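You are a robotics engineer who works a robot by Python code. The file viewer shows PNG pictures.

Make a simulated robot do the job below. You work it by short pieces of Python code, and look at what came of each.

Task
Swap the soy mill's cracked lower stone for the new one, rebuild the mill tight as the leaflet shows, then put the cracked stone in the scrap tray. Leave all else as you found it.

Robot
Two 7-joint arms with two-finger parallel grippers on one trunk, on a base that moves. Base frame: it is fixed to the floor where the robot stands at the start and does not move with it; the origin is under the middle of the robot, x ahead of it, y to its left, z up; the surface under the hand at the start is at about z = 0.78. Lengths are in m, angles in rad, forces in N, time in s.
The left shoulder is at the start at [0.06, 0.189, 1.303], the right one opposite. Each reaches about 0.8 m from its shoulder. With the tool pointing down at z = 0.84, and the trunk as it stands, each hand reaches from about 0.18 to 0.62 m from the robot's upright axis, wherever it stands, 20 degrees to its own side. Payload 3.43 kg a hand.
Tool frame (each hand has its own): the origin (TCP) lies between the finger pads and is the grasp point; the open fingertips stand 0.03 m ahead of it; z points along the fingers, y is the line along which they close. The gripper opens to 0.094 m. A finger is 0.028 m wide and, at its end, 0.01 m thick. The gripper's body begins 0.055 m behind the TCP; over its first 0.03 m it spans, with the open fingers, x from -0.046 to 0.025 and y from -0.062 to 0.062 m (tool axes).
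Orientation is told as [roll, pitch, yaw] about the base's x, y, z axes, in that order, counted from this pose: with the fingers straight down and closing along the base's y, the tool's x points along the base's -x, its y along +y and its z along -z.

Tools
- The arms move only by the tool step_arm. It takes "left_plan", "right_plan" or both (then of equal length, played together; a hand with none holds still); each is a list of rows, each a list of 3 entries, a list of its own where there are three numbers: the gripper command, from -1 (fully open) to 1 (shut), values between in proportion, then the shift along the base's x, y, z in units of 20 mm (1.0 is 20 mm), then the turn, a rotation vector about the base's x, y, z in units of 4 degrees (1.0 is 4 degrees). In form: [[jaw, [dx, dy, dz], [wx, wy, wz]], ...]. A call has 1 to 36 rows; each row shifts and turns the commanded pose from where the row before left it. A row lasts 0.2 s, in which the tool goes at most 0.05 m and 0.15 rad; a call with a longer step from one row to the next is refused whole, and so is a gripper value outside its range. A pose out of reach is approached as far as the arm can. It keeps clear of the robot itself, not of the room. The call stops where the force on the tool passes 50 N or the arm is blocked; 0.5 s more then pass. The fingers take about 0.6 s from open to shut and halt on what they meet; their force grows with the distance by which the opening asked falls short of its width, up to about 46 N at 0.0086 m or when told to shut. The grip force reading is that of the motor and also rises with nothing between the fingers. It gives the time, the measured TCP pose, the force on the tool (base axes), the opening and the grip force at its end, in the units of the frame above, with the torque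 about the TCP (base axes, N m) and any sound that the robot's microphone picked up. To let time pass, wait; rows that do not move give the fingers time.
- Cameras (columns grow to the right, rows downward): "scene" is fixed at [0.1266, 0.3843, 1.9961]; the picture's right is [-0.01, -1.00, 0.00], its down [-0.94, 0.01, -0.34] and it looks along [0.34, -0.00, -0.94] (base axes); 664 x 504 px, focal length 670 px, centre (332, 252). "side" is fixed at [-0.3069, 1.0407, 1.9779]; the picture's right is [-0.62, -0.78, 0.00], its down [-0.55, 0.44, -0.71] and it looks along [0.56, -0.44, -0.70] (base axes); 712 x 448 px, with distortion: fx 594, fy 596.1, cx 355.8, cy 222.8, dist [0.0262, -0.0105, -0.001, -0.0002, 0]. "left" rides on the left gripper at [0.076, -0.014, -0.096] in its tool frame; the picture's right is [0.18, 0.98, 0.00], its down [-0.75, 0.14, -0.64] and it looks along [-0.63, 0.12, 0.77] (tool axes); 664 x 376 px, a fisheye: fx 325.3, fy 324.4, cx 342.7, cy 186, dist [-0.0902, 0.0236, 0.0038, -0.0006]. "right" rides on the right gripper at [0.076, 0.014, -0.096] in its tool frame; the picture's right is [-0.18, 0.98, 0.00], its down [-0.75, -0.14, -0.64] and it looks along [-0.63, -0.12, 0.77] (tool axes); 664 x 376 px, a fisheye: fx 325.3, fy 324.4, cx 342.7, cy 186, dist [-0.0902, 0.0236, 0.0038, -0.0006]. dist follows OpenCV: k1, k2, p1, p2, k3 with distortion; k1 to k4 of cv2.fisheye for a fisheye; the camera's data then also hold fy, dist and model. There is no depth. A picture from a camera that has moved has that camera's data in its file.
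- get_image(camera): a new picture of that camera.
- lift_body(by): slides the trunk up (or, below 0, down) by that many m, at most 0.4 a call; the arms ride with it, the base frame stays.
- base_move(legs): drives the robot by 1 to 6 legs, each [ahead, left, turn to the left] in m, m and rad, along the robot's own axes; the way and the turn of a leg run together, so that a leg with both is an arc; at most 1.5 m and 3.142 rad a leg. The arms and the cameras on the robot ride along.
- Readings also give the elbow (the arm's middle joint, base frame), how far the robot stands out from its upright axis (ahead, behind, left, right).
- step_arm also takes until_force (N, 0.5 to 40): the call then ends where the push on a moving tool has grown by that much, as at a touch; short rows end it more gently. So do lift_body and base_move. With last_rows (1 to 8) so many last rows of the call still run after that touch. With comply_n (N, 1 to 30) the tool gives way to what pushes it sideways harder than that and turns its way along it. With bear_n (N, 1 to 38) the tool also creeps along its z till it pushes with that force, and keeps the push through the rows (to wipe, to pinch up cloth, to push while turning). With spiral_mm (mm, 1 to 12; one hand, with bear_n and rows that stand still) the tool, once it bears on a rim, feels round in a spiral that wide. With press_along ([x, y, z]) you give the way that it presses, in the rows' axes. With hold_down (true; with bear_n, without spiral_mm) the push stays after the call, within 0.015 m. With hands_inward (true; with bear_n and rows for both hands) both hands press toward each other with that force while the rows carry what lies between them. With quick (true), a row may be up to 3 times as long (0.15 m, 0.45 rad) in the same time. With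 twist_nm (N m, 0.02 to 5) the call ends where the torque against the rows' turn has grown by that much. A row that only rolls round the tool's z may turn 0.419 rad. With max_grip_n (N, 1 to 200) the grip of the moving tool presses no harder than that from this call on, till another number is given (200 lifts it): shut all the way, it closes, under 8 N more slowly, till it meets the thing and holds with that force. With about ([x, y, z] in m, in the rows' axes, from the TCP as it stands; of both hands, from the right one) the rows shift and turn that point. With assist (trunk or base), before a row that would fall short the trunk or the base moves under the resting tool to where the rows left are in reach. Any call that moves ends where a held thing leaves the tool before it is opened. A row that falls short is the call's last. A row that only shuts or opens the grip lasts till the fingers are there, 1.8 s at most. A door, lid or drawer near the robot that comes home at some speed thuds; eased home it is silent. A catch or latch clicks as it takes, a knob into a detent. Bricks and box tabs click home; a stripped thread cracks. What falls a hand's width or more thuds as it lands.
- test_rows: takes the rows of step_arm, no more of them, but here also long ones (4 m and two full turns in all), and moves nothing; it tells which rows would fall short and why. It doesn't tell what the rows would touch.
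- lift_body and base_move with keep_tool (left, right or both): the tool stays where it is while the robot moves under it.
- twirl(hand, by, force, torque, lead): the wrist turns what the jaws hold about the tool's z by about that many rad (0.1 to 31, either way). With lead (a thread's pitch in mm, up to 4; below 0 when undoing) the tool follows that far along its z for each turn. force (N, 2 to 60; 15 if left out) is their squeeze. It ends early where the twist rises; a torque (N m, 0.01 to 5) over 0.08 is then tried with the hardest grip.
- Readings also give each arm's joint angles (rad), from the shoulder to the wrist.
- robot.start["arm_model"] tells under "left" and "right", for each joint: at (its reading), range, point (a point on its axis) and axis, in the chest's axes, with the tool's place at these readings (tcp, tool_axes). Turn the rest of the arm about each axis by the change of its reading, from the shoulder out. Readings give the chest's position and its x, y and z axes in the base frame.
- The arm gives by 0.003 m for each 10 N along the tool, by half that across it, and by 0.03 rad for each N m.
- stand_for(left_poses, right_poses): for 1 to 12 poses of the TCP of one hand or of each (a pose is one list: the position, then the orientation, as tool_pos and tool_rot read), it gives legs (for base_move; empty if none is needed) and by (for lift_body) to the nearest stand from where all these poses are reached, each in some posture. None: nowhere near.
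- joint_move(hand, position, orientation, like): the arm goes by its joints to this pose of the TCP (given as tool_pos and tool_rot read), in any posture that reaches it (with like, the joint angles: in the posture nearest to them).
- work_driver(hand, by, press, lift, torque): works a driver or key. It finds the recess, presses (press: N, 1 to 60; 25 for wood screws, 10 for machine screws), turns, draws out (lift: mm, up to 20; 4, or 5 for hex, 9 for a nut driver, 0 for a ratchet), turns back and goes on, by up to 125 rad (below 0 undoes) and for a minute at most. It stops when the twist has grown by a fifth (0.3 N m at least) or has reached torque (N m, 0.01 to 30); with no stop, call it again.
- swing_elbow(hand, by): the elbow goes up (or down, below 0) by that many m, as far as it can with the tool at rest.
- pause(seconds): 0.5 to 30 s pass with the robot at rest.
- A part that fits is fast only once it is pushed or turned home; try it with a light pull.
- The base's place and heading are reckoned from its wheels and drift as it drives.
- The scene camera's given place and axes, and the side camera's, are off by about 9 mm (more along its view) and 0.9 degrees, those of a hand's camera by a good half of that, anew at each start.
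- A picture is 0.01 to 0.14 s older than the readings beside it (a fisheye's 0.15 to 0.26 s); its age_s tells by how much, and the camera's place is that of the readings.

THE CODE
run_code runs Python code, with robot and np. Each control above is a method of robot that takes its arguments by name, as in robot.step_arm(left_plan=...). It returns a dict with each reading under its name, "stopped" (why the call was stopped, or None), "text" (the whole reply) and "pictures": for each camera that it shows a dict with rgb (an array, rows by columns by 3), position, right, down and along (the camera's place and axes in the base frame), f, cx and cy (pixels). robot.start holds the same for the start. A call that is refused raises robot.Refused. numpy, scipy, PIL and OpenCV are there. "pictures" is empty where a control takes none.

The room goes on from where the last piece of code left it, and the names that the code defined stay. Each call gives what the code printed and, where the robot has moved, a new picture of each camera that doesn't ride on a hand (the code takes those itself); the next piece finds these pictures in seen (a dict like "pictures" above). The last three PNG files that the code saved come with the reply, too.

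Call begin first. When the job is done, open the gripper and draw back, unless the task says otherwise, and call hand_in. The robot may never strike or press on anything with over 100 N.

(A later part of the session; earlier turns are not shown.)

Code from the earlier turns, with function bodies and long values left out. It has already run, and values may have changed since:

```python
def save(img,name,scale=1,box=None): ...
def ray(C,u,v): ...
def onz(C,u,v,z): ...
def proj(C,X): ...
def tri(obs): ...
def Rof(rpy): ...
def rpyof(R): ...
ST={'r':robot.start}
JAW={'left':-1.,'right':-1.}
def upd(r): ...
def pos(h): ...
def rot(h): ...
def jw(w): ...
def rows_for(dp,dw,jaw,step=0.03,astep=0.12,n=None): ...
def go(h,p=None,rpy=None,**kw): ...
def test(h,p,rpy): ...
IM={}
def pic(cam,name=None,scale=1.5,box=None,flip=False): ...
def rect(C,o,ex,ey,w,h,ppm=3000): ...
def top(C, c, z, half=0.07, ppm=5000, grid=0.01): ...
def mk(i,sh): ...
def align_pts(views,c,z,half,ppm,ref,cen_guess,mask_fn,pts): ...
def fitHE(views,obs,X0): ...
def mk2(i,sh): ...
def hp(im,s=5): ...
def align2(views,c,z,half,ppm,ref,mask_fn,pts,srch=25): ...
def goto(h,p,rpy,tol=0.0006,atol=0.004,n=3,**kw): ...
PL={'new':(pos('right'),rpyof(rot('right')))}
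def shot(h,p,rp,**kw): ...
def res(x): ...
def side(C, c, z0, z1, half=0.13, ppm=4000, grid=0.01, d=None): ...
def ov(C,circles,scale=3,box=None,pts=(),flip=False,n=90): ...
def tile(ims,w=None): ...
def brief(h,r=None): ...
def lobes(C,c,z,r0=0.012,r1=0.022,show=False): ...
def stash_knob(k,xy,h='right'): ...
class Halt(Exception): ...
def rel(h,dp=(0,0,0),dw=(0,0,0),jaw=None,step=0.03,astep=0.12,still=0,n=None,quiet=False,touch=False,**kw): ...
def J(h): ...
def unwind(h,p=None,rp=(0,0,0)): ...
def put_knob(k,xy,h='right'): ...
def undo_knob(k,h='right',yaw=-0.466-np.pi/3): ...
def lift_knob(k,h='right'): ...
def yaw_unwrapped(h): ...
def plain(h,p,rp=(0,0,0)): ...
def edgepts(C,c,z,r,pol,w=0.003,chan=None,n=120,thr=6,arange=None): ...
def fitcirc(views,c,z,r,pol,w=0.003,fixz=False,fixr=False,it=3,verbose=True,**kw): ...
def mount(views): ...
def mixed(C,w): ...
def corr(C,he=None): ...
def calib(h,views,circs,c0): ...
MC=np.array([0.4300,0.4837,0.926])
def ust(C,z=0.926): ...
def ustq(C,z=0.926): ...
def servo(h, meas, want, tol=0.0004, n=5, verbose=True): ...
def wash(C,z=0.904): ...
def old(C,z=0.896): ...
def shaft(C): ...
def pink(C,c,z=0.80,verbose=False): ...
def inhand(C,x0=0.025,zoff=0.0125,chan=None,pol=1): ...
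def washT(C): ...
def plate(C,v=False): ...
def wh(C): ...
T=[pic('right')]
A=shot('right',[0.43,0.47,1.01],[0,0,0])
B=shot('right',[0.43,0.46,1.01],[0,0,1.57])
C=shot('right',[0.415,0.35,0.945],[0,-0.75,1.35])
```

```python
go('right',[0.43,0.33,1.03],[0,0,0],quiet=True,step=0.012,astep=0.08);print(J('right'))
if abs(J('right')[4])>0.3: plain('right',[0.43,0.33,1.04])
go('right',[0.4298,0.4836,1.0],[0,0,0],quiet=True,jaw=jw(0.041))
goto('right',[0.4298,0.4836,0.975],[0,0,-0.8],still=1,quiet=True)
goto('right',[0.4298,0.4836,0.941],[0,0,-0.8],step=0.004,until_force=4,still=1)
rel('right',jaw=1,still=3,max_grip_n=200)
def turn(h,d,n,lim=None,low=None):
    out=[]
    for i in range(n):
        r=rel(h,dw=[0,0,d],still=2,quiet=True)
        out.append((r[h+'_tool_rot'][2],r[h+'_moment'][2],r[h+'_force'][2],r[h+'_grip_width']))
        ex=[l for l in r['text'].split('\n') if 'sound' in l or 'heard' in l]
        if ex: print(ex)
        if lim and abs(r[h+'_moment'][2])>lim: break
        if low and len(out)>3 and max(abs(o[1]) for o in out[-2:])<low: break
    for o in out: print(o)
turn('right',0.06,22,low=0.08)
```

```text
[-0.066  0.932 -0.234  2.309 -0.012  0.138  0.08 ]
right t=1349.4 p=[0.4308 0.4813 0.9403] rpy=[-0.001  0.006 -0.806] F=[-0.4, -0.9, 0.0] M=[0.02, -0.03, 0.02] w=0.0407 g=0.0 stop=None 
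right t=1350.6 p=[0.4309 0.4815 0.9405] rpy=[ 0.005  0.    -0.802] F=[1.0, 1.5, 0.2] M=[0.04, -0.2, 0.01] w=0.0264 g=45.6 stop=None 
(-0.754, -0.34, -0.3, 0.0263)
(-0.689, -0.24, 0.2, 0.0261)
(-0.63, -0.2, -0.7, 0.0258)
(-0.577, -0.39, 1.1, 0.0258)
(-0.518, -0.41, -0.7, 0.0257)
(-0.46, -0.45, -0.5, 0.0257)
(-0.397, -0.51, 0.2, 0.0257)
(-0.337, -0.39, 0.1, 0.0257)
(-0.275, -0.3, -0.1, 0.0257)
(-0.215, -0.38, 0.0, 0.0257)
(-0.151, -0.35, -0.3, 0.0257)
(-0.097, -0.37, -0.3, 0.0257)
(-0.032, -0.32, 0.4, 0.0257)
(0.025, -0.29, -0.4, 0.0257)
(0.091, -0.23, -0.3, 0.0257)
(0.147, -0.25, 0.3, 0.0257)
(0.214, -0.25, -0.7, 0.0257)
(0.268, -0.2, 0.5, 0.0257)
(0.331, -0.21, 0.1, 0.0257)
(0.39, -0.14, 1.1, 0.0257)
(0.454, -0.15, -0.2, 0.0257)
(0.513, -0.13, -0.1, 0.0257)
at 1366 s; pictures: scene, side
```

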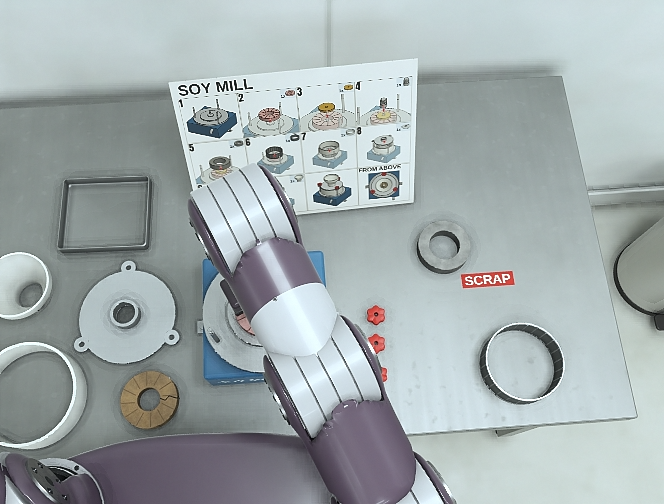

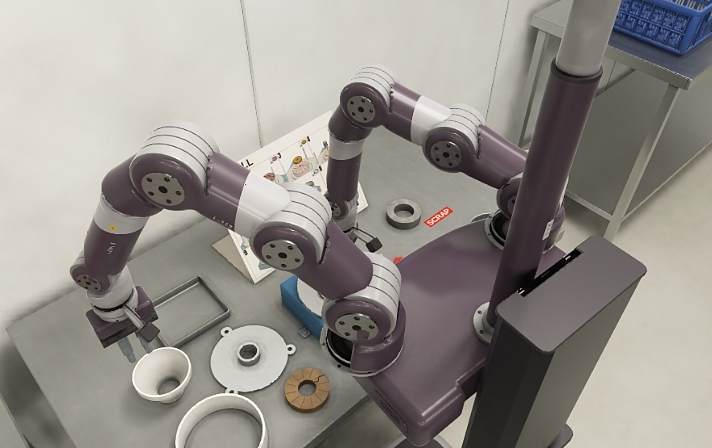

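```python
turn('right',-0.08,8,lim=0.62)
print('--')
turn('right',-0.06,18,lim=0.62)
```

```text
(0.448, 0.18, -0.6, 0.0257)
(0.369, 0.19, 0.4, 0.0257)
(0.293, 0.21, -0.1, 0.0257)
(0.207, 0.28, 0.4, 0.0257)
(0.127, 0.29, 0.3, 0.0257)
(0.048, 0.35, 0.4, 0.0257)
(-0.032, 0.39, 0.2, 0.0257)
(-0.11, 0.41, 1.0, 0.0257)
--
(-0.169, 0.4, 0.2, 0.0257)
(-0.228, 0.43, -1.1, 0.0257)
(-0.286, 0.38, 0.0, 0.0257)
(-0.345, 0.44, -0.3, 0.0257)
(-0.404, 0.52, 0.7, 0.0257)
(-0.47, 0.46, 0.0, 0.0257)
(-0.524, 0.44, 0.4, 0.0258)
(-0.585, 0.57, 0.4, 0.0258)
(-0.647, 0.57, 0.0, 0.0258)
(-0.703, 0.5, 0.0, 0.0258)
(-0.758, 0.6, 0.1, 0.0258)
(-0.823, 0.62, 0.2, 0.0258)
(-0.882, 0.63, 0.0, 0.0258)
at 1381 s; pictures: scene, side
```

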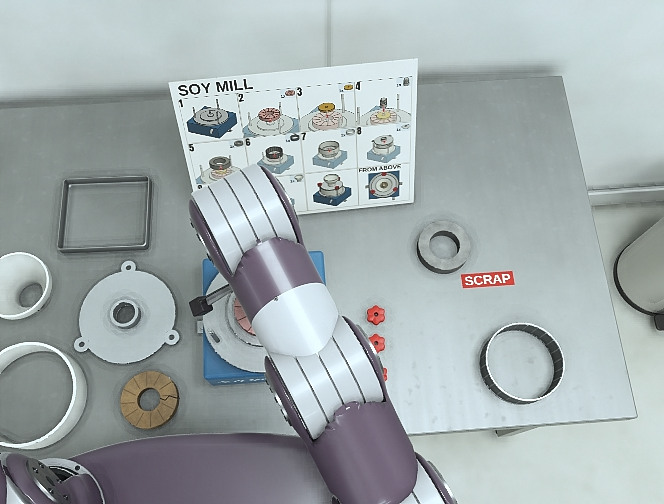

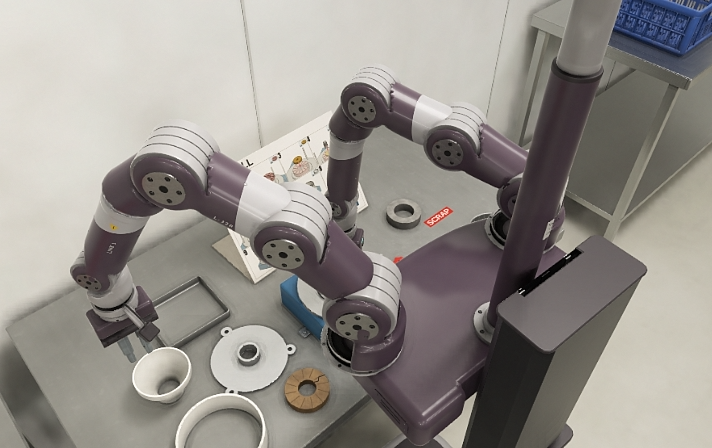

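```python
turn('right',-0.04,10,lim=0.72)
```

```text
(-0.916, 0.6, 0.8, 0.0258)
(-0.962, 0.68, 0.2, 0.0258)
(-1.001, 0.62, 0.2, 0.0258)
(-1.044, 0.66, 0.6, 0.0258)
(-1.077, 0.66, -0.3, 0.0258)
(-1.121, 0.64, -0.2, 0.0259)
(-1.164, 0.63, -0.2, 0.0262)
(-1.199, 0.55, 0.5, 0.0263)
(-1.243, 0.52, -0.1, 0.0261)
(-1.281, 0.42, -0.3, 0.0262)
at 1388 s; pictures: scene, side
```

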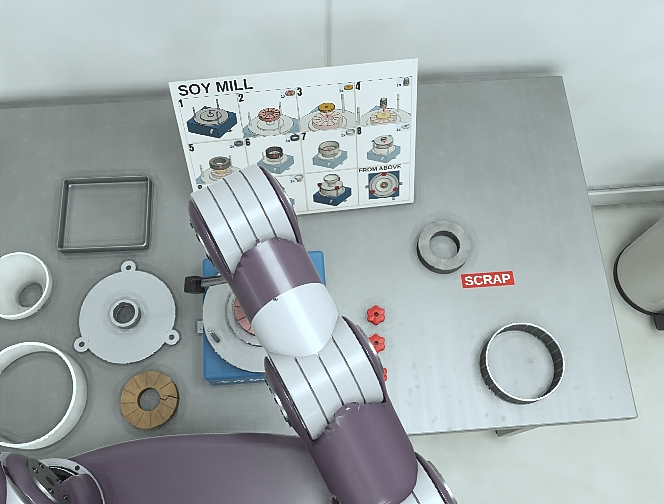

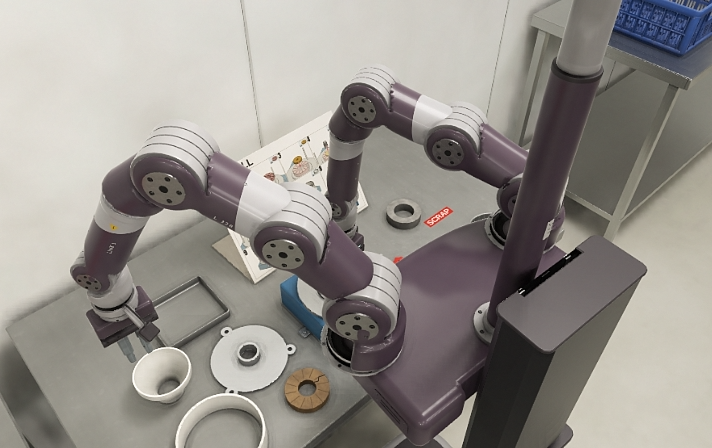

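```python
rel('right',jaw=jw(0.041),still=3)
rel('right',[0,0,0.05],step=0.01,quiet=True)
JAW['right']=-1
A=shot('right',[0.43,0.47,1.01],[0,0,0]);B=shot('right',[0.43,0.46,1.01],[0,0,1.57])
IM['nA4']=A;IM['nB4']=B
save(tile([top(corr(C),MC,0.938,0.03,8000,0) for C in(IM['nA'],A,IM['nB'],B)],2),'a.png')
for vs in([IM['nA'],IM['nB']],[A,B]):
    fitcirc(vs,MC,0.942,0.009,-1,w=0.002);fitcirc(vs,MC,0.904,0.027,-1,chan=[0.5,0.5,-1]);fitcirc(vs,MC,0.877,0.064,-1)
```

```text
right t=1389.4 p=[0.4303 0.4836 0.9409] rpy=[-0.003 -0.002 -1.298] F=[0.7, 0.2, 0.3] M=[0.01, 0.0, -0.02] w=0.0414 g=0.0 stop=None 
circle [0.4309 0.4836 0.9427 0.0104] n [115, 115] mad 0.43
circle [0.4299 0.4835 0.9053 0.027 ] n [98, 95] mad 0.21
circle [0.4294 0.4841 0.8767 0.0637] n [79, 87] mad 0.32
circle [0.4302 0.4825 0.9422 0.0098] n [115, 86] mad 0.4
circle [0.4292 0.4833 0.9052 0.027 ] n [99, 92] mad 0.48
circle [0.4299 0.4837 0.8734 0.0645] n [94, 71] mad 0.43
at 1397 s; pictures: scene, side, a.png
```

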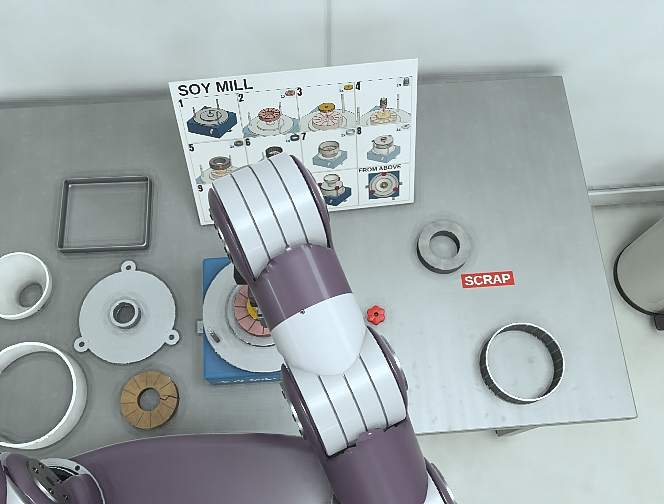

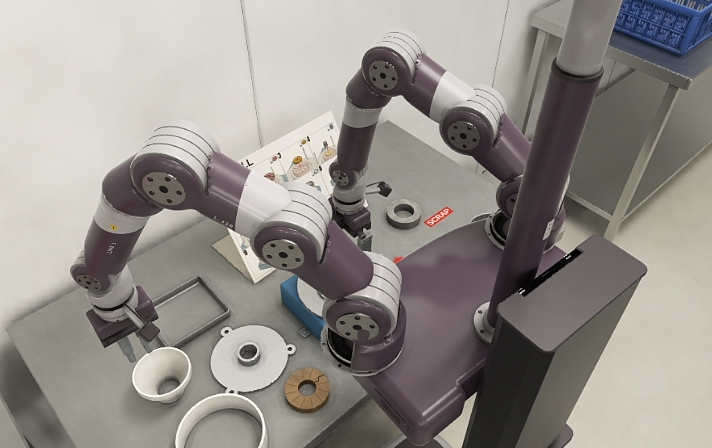

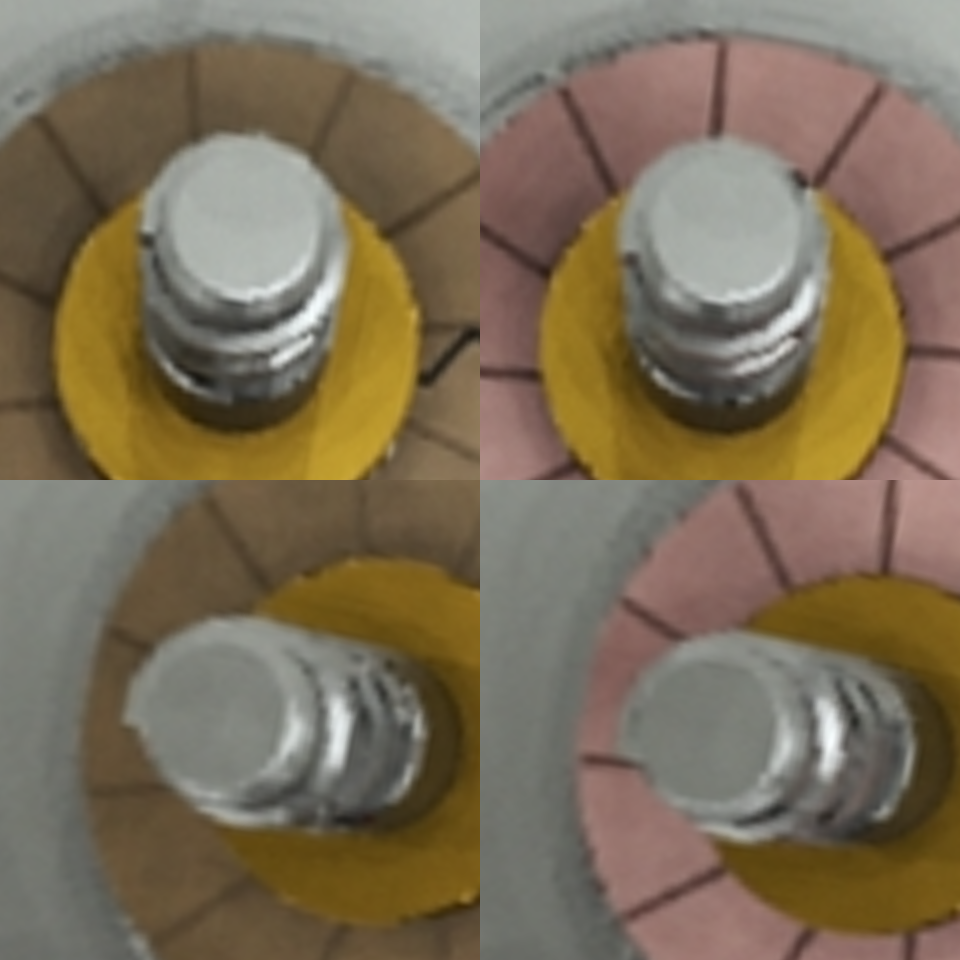

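```python
go('right',[0.53,0.25,1.01],[0,0,np.pi/2],quiet=True,jaw=-1)
C=shot('right',[0.573,0.18,0.90],[0,0,np.pi/2])
def ustT(C,c): return fitcirc([C],c,0.81,0.0295,1,w=0.004,fixz=True,verbose=False)[:2]
USc=ustT(C,[0.573,0.151]);print(USc)
goto('right',[USc[0],USc[1]+0.036,0.85],[0,0,np.pi/2],step=0.015,still=1)
servo('right',lambda C:ustT(C,USc),[0,0.036],tol=0.0008,n=3)
r=rel('right',[0,0,0.8145-pos('right')[2]],step=0.002,until_force=3)
r=rel('right',[0,-0.0135,0],step=0.001,until_force=7,touch=True,still=1)
C=pic('right');USc=ustT(C,USc);print(C['tp'][:2]-USc)
rel('right',jaw=jw(0.085),still=4)
def inh2(C):
    Rt=C['tR'];c=(C['tp']+Rt@np.array([0.0255,0,0]));x=fitcirc([C],c,C['tp'][2]-0.0045,0.0295,1,w=0.004,fixz=True,verbose=False);return np.r_[Rt.T@(x[:3]-C['tp']),x[3]]
print(inh2(pic('right')))
rel('right',[0,0,0.005],step=0.001,still=5)
print(inh2(pic('right','a',1.5)))
```

```text
[0.5709 0.1495]
right t=1403.8 p=[0.5708 0.1863 0.8501] rpy=[-0.001  0.001  1.579] F=[0.1, 0.6, -0.3] M=[0.0, 0.02, -0.02] w=0.094 g=0.0 stop=None 
servo err [ 1.5 -1. ] z 0.8501
servo err [-0.9 -0.4] z 0.849
servo err [-0.7  1. ] z 0.8501
right t=1410.9 p=[0.5706 0.1866 0.8141] rpy=[-0.001  0.001  1.579] F=[0.9, -0.8, -0.9] M=[0.02, 0.0, 0.0] w=0.094 g=0.1 stop=None 
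right t=1414.1 p=[0.5709 0.1728 0.816 ] rpy=[ 0.    -0.001  1.579] F=[0.0, 1.8, -0.3] M=[0.03, 0.05, 0.0] w=0.094 g=0.1 stop=None 
[0.     0.0263]
right t=1415.5 p=[0.5708 0.1722 0.815 ] rpy=[ 0.    -0.001  1.577] F=[-1.2, 0.0, 1.3] M=[-0.06, -0.1, -0.04] w=0.0931 g=42.6 stop=None 
[0.0271 0.0005 0.0045 0.0287]
right t=1417.6 p=[0.5698 0.172  0.8189] rpy=[ 0.001 -0.003  1.58 ] F=[0.2, 0.2, -3.5] M=[0.05, 0.0, 0.02] w=0.0931 g=42.6 stop=None 
[0.0271 0.0005 0.0044 0.0287]
at 1418 s; pictures: scene, side, a.png
```

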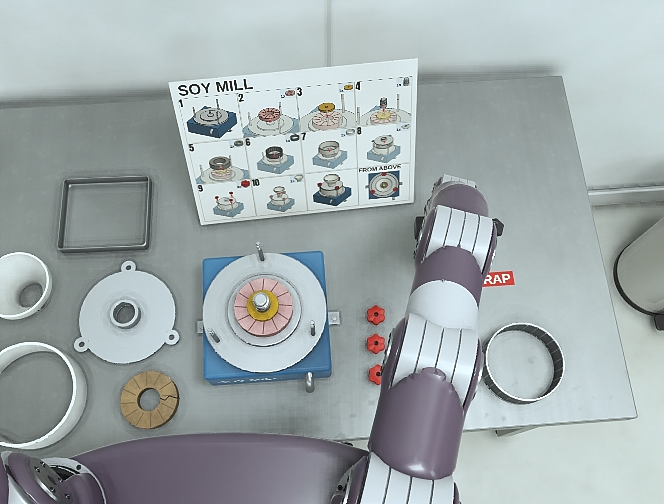

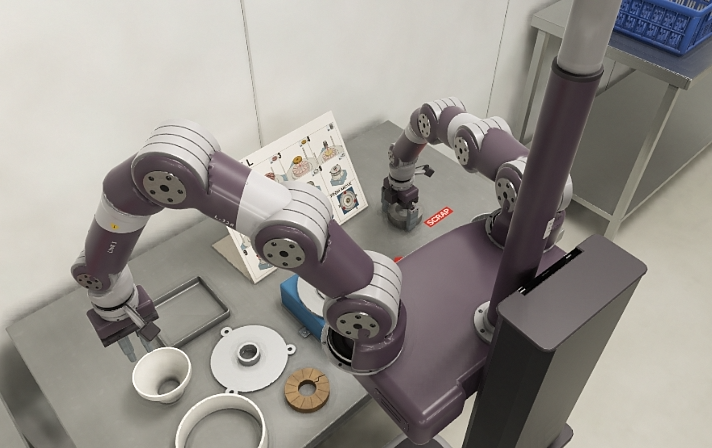

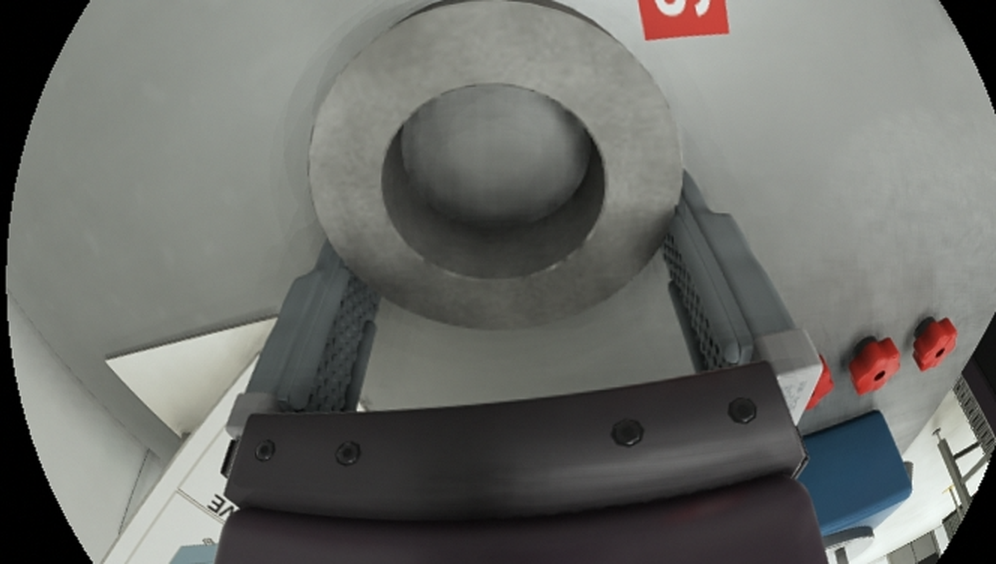

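```python
rel('right',[0,0,0.10],step=0.015,quiet=True)
go('right',[0.53,0.27,1.006],[0,0,1.0],step=0.015,astep=0.08,quiet=True)
go('right',[MC[0]+0.0256,MC[1],1.006],[0,0,0],step=0.015,astep=0.08,quiet=True)
goto('right',[MC[0]+0.0256,MC[1],0.985],[0,0,0],step=0.01,still=1)
goto('right',[MC[0]+0.0256,MC[1]-0.0003,0.946],[0,0,0],step=0.004,until_force=3,still=1)
def nuttop(C): return fitcirc([C],MC,0.9425,0.0092,-1,w=0.002,fixz=True,verbose=False)[:2]
C=pic('right','a',2);print(inh2(C),C['tp'][:2]-nuttop(C),C['tp'][:2]-plate(C,True))
x=fitcirc([C],MC,C['tp'][2]-0.007,0.0295,1,fixr=True);print(C['tp']-x[:3])
x=fitcirc([C],MC,C['tp'][2]-0.007,0.05,0,fixr=True);print(C['tp']-x[:3])
```

```text
right t=1429.2 p=[0.4553 0.4839 0.9852] rpy=[-0.007  0.001 -0.004] F=[0.1, -0.5, -3.3] M=[0.03, -0.04, -0.01] w=0.0931 g=42.8 stop=None 
right t=1433.2 p=[0.4554 0.4828 0.9454] rpy=[-0.001 -0.006 -0.002] F=[0.2, -0.1, -3.6] M=[-0.03, -0.12, 0.0] w=0.0931 g=42.8 stop=None 
circle [0.4302 0.4826 0.877  0.0635] n [28] mad 0.12
[0.027  0.0005 0.0043 0.0286] [ 0.0257 -0.0011] [0.0252 0.0002]
circle [0.4304 0.4828 0.9374 0.0295] n [120] mad 0.1
[ 0.025 -0.     0.008]
circle [0.4295 0.4831 0.9393 0.05  ] n [107] mad 0.19
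[ 0.0259 -0.0003  0.0061]
at 1433 s; pictures: scene, side, a.png
```

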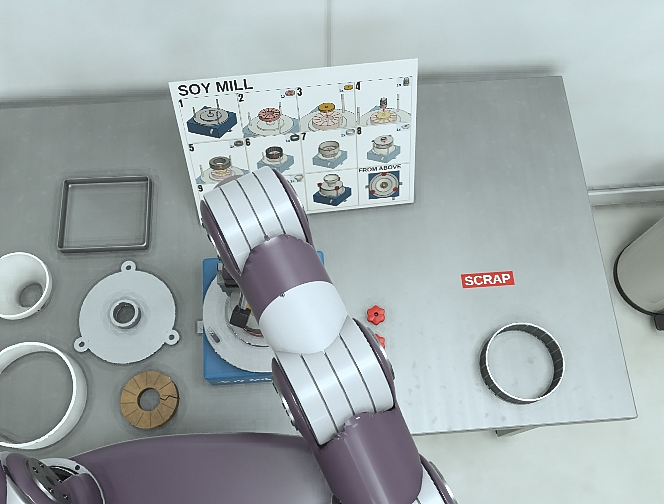

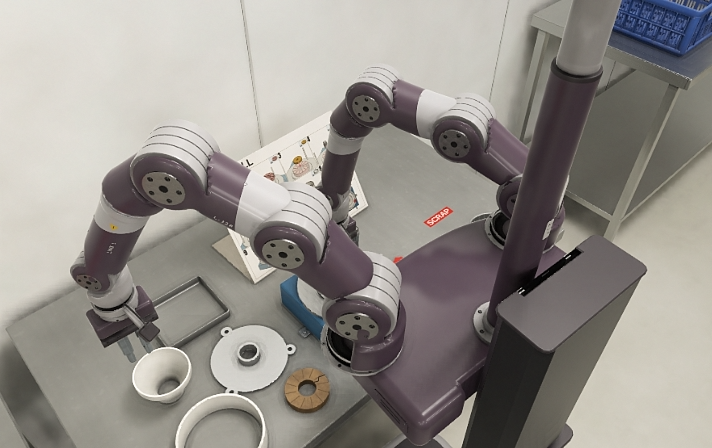

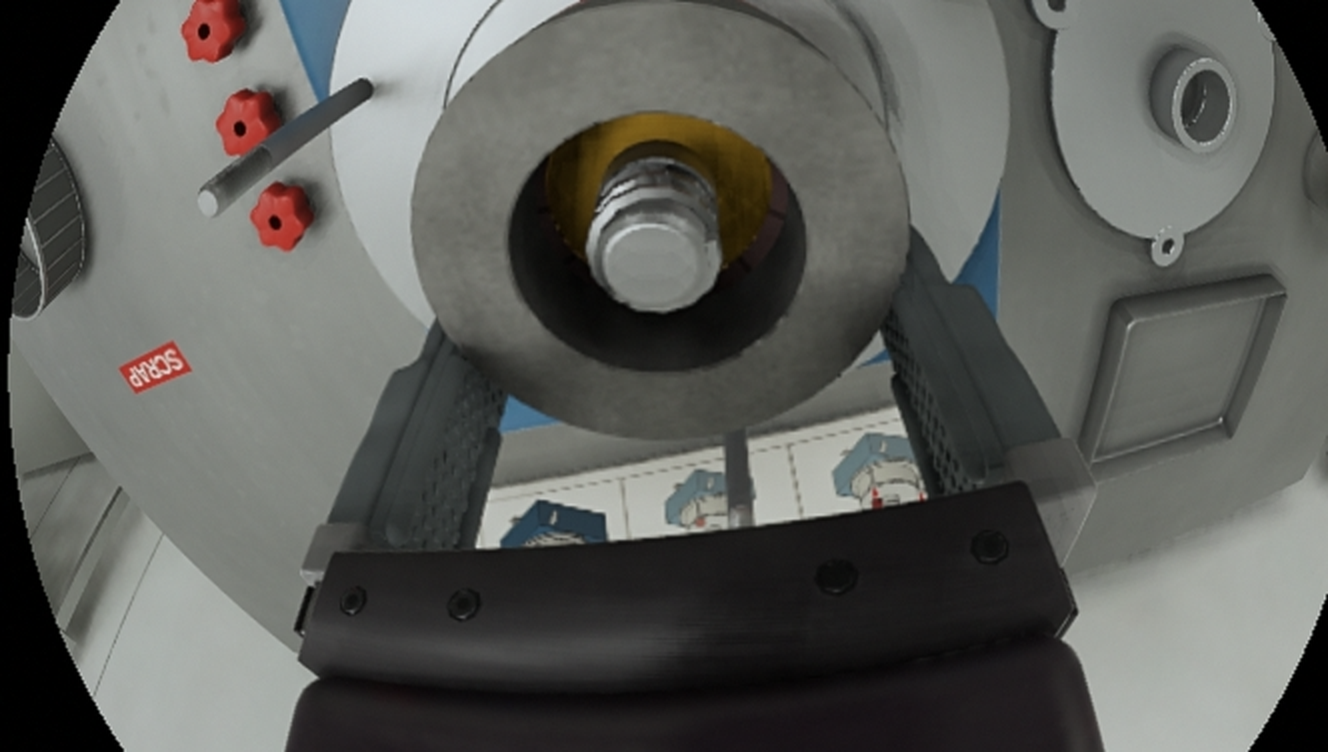

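```python
rel('right',[0,0.0003,0],still=1)
r=rel('right',[0,0,-0.019],step=0.001,until_force=4,touch=True)
C=pic('right','a',1.5);print(inh2(C),C['tp'][:2]-nuttop(C))
if r['stopped'] and pos('right')[2]<0.9355:
    rel('right',jaw=-1,still=3)
    rel('right',[0.010,0,0],step=0.002,until_force=6)
    rel('right',[0,0,0.06],step=0.01,quiet=True)
    A=shot('right',[0.43,0.47,1.03],[0,0,0]);B=shot('right',[0.43,0.46,1.03],[0,0,1.57])
    fitcirc([A,B],MC,0.926,0.0295,1);fitcirc([A,B],MC,0.942,0.009,-1,w=0.002);fitcirc([A,B],MC,0.877,0.064,-1)
    save(tile([top(corr(C),MC,0.926,0.07,5000,0) for C in(A,B)]),'b.png')
```

```text
right t=1433.7 p=[0.4553 0.4829 0.9455] rpy=[-0.001 -0.004 -0.002] F=[-0.9, 0.7, -3.1] M=[0.03, -0.1, -0.03] w=0.0931 g=42.5 stop=None 
right t=1437.4 p=[0.4569 0.4842 0.9344] rpy=[-0.001 -0.004 -0.002] F=[0.4, 0.1, -2.7] M=[-0.02, -0.07, 0.0] w=0.093 g=42.6 stop=stopped in row 16 (right hand): FORCE 
[0.0271 0.0004 0.0044 0.0286] [0.0258 0.0013]
right t=1438.4 p=[0.4556 0.4844 0.934 ] rpy=[-0.001 -0.004 -0.002] F=[2.1, 0.3, 0.7] M=[0.01, 0.0, 0.0] w=0.0942 g=0.1 stop=None 
right t=1439.9 p=[0.4668 0.4837 0.9332] rpy=[-0.002 -0.001 -0.002] F=[-0.2, 0.1, -0.1] M=[0.03, 0.0, -0.01] w=0.0942 g=0.1 stop=None 
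circle [0.4298 0.4848 0.9259 0.0294] n [120, 120] mad 0.21
circle [0.4307 0.4836 0.9429 0.0106] n [115, 106] mad 0.51
circle [0.4289 0.4842 0.8761 0.0638] n [52, 77] mad 0.25
at 1446 s; pictures: scene, side, a.png, b.png
```

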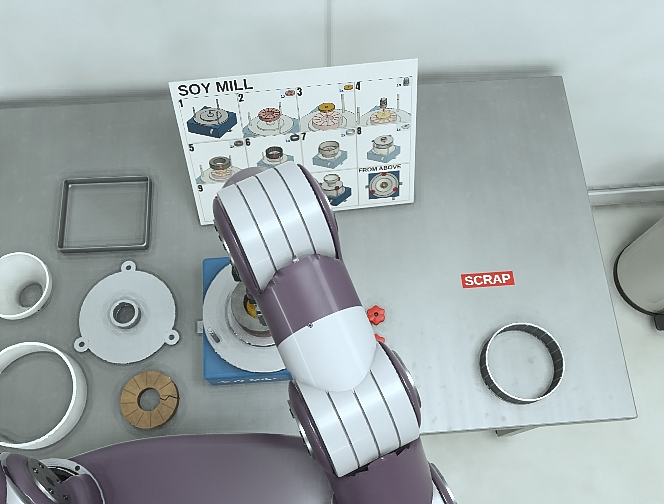

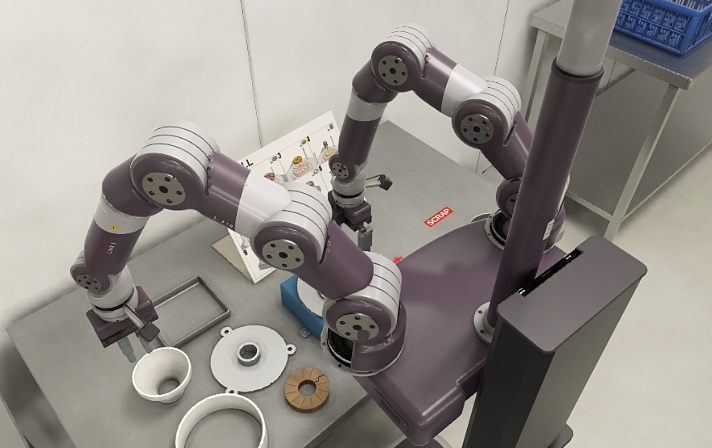

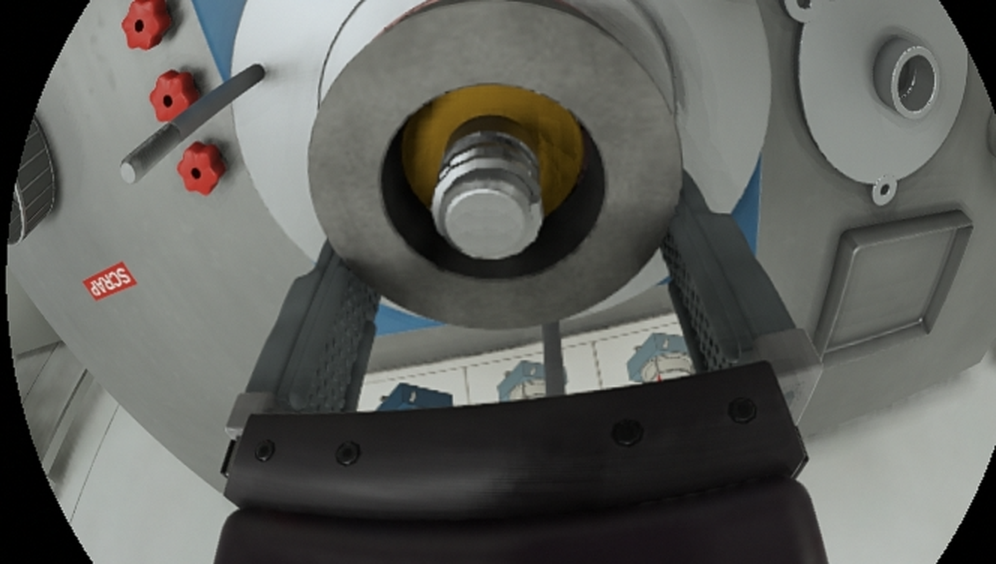

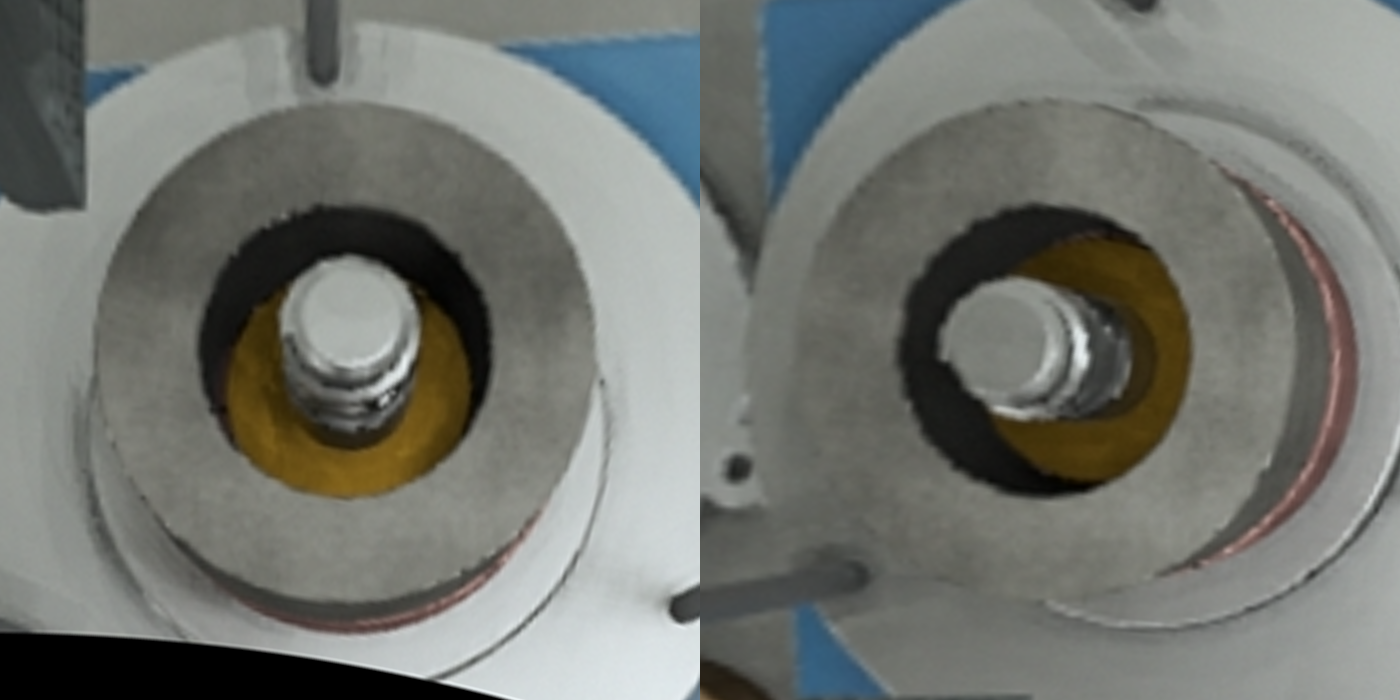

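```python
go('right',[0.43,0.50,1.02],[0,0,0],quiet=True)
rel('right',jaw=jw(0.010),still=3,quiet=True)
goto('right',[0.43,0.4848+0.05+0.015+0.004,0.98],[0,0,0],step=0.015,quiet=True)
rel('right',[0,0,0.935-pos('right')[2]],step=0.004,until_force=3)
def relpos(C):
    a=fitcirc([C],MC,0.926,0.0295,1,fixz=True,verbose=False)[:2];b=nuttop(C);return a-b,C['tp'][:2]-a
C=pic('right');d0,g0=relpos(C);print(d0,g0)
gap=g0[1]-0.0655
rel('right',[0,-(gap-0.001),0],step=0.0007,still=2,until_force=4,touch=True)
for i in range(9):
    C=pic('right');d,g=relpos(C);print(d-d0,g,ST['r']['right_force'])
    if (d-d0)[1]<-0.0009: break
    rel('right',[0,-0.0005,0],still=2,quiet=True)
rel('right',[0,0.005,0],step=0.002,quiet=True)
rel('right',[0,0,0.07],step=0.015,quiet=True)
JAW['right']=-1
A=shot('right',[0.43,0.47,1.03],[0,0,0]);B=shot('right',[0.43,0.46,1.03],[0,0,1.57])
fitcirc([A,B],MC,0.926,0.0295,1);fitcirc([A,B],MC,0.942,0.009,-1,w=0.002);fitcirc([A,B],MC,0.877,0.064,-1)
save(tile([top(corr(C),MC,0.926,0.07,5000,0) for C in(A,B)]),'b.png')
```

```text
right t=1456.4 p=[0.4293 0.5539 0.9366] rpy=[ 0.003  0.004 -0.002] F=[0.1, -0.1, 0.3] M=[0.0, 0.0, -0.02] w=0.0102 g=0.0 stop=None 
[0.0007 0.0011] [-0.0008  0.0694]
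right t=1458.0 p=[0.4295 0.5487 0.9356] rpy=[ 0.003  0.004 -0.002] F=[0.3, 0.2, 1.0] M=[-0.03, -0.02, -0.03] w=0.0102 g=0.1 stop=None 
[-0.      0.0001] [-0.0008  0.0659] [0.3, 0.2, 1.0]
[ 0.0001 -0.0004] [-0.0005  0.0654] [-0.2, -0.2, -0.3]
[ 0.0002 -0.0004] [-0.0004  0.0654] [0.6, 0.4, 0.4]
[ 0.002  -0.0026] [-0.0016  0.067 ] [-0.3, 1.4, 1.0]
circle [0.4306 0.4847 0.9218 0.03  ] n [120, 120] mad 0.22
circle [0.4307 0.4848 0.9406 0.0107] n [115, 104] mad 0.44
circle [0.4296 0.4852 0.8708 0.0652] n [53, 76] mad 0.21
at 1467 s; pictures: scene, side, b.png
```

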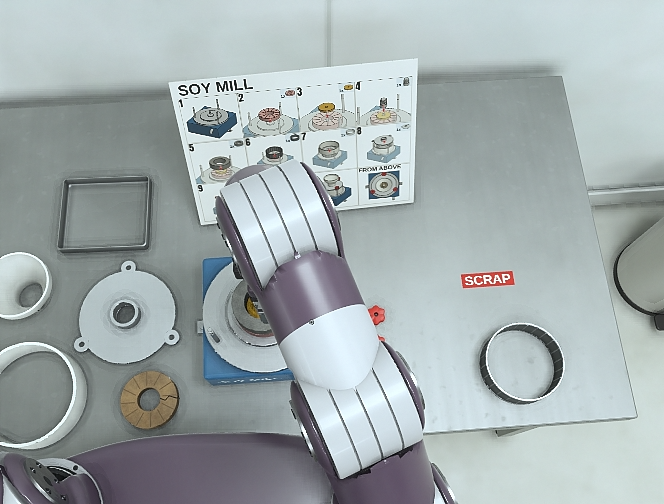

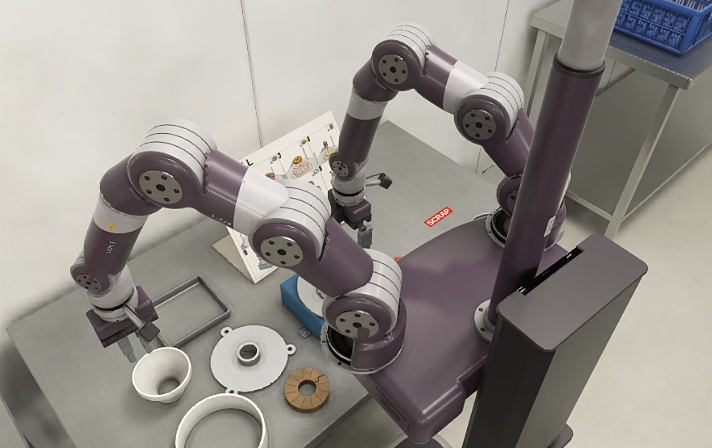

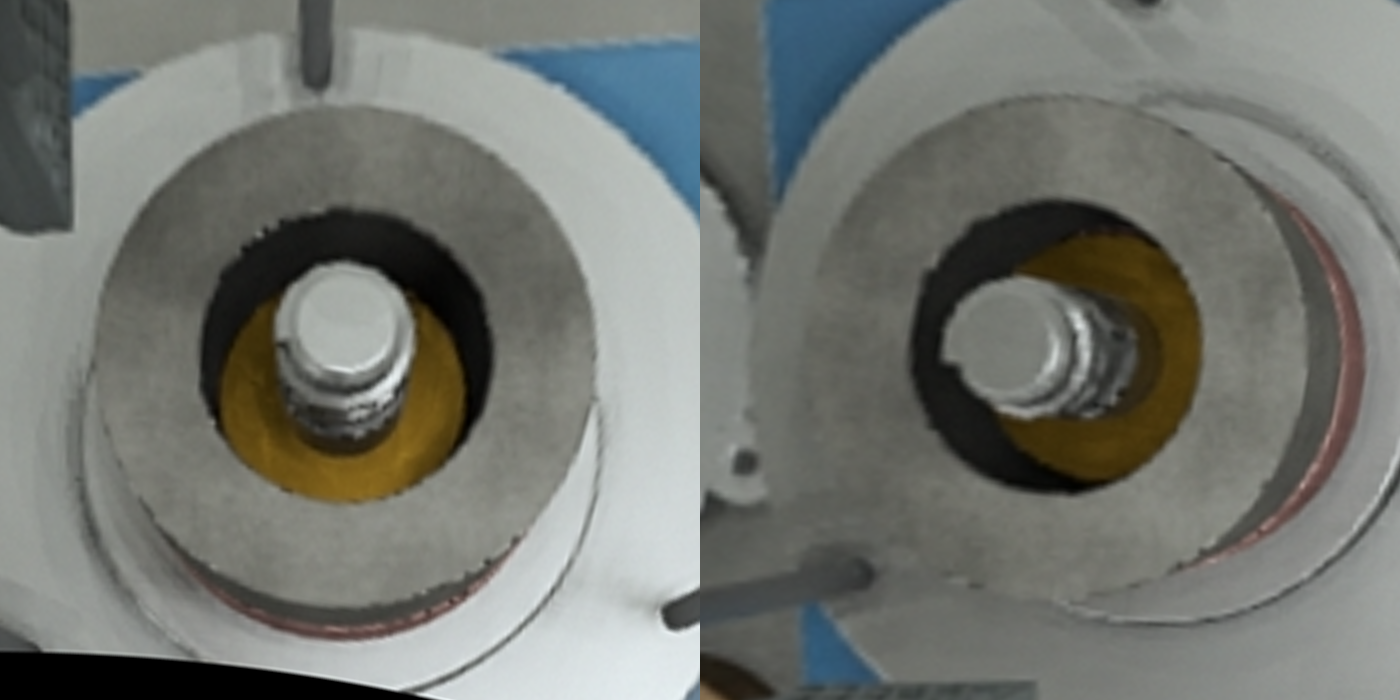

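```python
import inspect
print(PL)
print(list(IM.keys()))
brief('right'); brief('left')
pic('scene','now_scene',1.5); pic('side','now_side',1.5)
```

```text
{'new': (array([0.5502, 0.2921, 0.8129]), array([ 0.   ,  0.002, -0.003])), 'hopper_in': (array([0.4305, 0.541 , 1.0335]), array([ 0.006, -0.003,  0.   ])), 'hopper': (array([0.4841, 0.9863, 0.8776]), array([-0.006,  0.001, -0.002])), 'kR_off': (array([0.3889, 0.3979, 0.9778]), array([-0.012, -0.002, -0.601])), 'kR': (array([0.3285, 0.2837, 0.8142]), array([ 0.001, -0.002, -0.006])), 'kF_in': (array([0.5246, 0.489 , 0.9705]), array([ 0.004,  0.002, -1.511])), 'kF_off': (array([0.5241, 0.4895, 0.9787]), array([-0.003,  0.005,  2.973])), 'kF': (array([0.3842, 0.2859, 0.814 ]), array([ 0.   ,  0.001, -0.007])), 'kL_in': (array([0.3777, 0.5638, 0.9693]), array([-0.002,  0.   , -1.514])), 'kL_off': (array([0.3771, 0.5617, 0.9782]), array([-0.007,  0.002, -2.96 ])), 'kL': (array([0.4392, 0.2843, 0.8154]), array([0.001, 0.002, 0.001])), 'lid_in': (array([0.4311, 0.4838, 0.9666]), array([ 0.   , -0.003, -0.005])), 'lid': (array([0.4457, 0.7455, 0.8211]), array([0.002, 0.007, 0.001])), 'hous_in': (array([0.4305, 0.5683, 0.9381]), array([-0.003, -0.003, -0.002])), 'hous': (array([0.2976, 0.9799, 0.8479]), array([ 0.   ,  0.002, -0.004])), 'bask_in': (array([0.4295, 0.4166, 0.9346]), array([-0.006,  0.004, -0.006])), 'bask': (array([ 0.3452, -0.0399,  0.8446]), array([-0.001,  0.005,  0.003])), 'ust_in': (array([0.4299, 0.4451, 0.9448]), array([ 0.003, -0.002,  0.006])), 'ust': (array([0.5728, 0.1123, 0.826 ]), array([ 0.002, -0.003,  0.004])), 'nut_in': (array([0.4294, 0.4838, 0.9425]), array([ 0.002,  0.005, -1.198])), 'nut_off': (array([0.428 , 0.4835, 0.9531]), array([-0.012, -0.007,  0.375])), 'nut': (array([0.4396, 0.1888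, 0.8197]), array([ 0.   , -0.001,  0.   ])), 'wash_in': (array([0.4298, 0.4834, 0.9291]), array([ 0.001,  0.003, -0.001])), 'wash': (array([0.3584, 0.1842, 0.8118]), array([-0.006,  0.001, -0.001])), 'old_in': (array([0.4559, 0.4829, 0.91  ]), array([ 0.002, -0.002, -0.005]))}
['l1', 'r1', 'lf1', 'lf2', 'lf3', 'r2', 'r3', 'r4', 'm1', 's1', 'a', 'b', 'hop_hold', 'hop_tab', 'k0', 'kR_hold', 'kR_tab', 'kF_off', 'kF_tab', 'kL_off', 'kL_tab', 'lidA', 'lidB', 'lid_in', 'lid_hold', 's2', 'lid_pre', 'lid_rel', 'oA', 'oB', 'hous_in', 'hous_hold', 'bask_in', 'bask_hold', 's3', 'ust_in', 'ust_hold', 'nA', 'nB', 'nut_hold', 'nut_tab', 'wA', 'wash_in', 'wash_hold', 'wash_tab', 'old_in', 'hub', 'wash_hold2', 'nut_hold2', 'nut_t1', 'nA2', 'nB2', 'nA3', 'nB3', 's4', 'nA4', 'nB4']
right t=1466.9 p=[0.4325 0.4584 1.0313] rpy=[ 0.006 -0.007  1.575] F=[-0.2, 0.5, -0.7] M=[-0.03, 0.0, 0.01] w=0.0941 g=0.0 stop=None 
left t=1466.9 p=[0.3995 0.961  1.0991] rpy=[-0.001  0.003 -0.002] F=[1.0, 0.0, 1.0] M=[0.03, -0.01, 0.01] w=0.0198 g=0.0 stop=None
at 1467 s; pictures: now_scene.png, now_side.png
```

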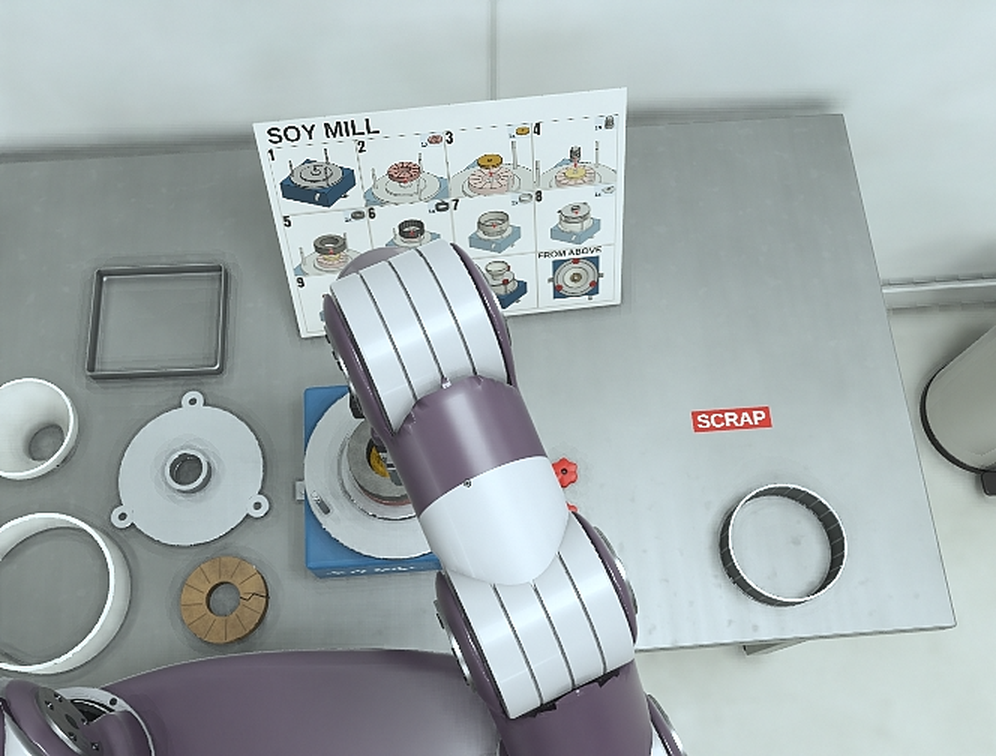

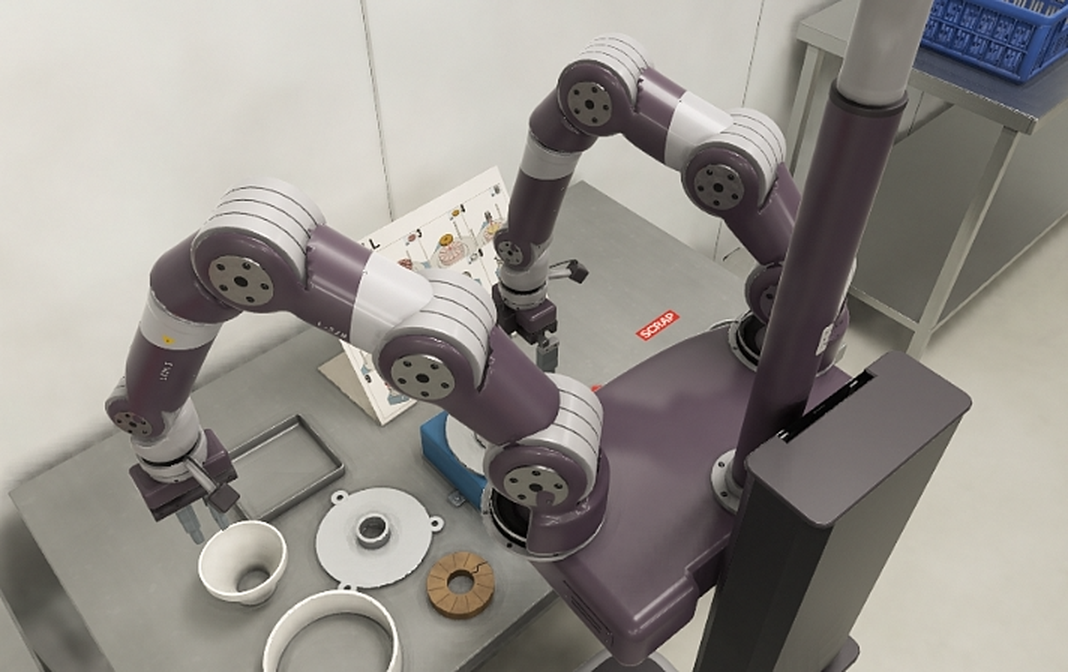

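```python
print(J('right'))
go('right',[0.40,0.30,1.04],[0,0,1.0],quiet=True)
go('right',[0.3452,-0.0399,1.0],[0,0,0],jaw=jw(0.024))
print(J('right'))
goto('right',[0.3452,-0.0399,0.90],[0,0,0])
pic('right','b_pre',1.5)
save(IM['bask_hold']['rgb'],'bh.png',1.5); save(IM['bask_in']['rgb'],'bi.png',1.5)
```

```text
[-0.422  0.679  0.337  1.855  0.033  0.271 -1.182]
right t=1472.4 p=[ 0.3443 -0.0403  0.9987] rpy=[-0.004 -0.001  0.002] F=[0.3, 0.3, 0.5] M=[0.0, -0.03, 0.0] w=0.0237 g=0.1 stop=None 
[ 0.969  0.869  0.291  1.567  0.     0.408 -0.969]
right t=1475.7 p=[ 0.3454 -0.039   0.9004] rpy=[-0.001 -0.005  0.   ] F=[0.0, 0.2, 0.5] M=[0.01, -0.02, 0.01] w=0.0237 g=0.0 stop=None
at 1476 s; pictures: scene, side, b_pre.png, bh.png, bi.png
```

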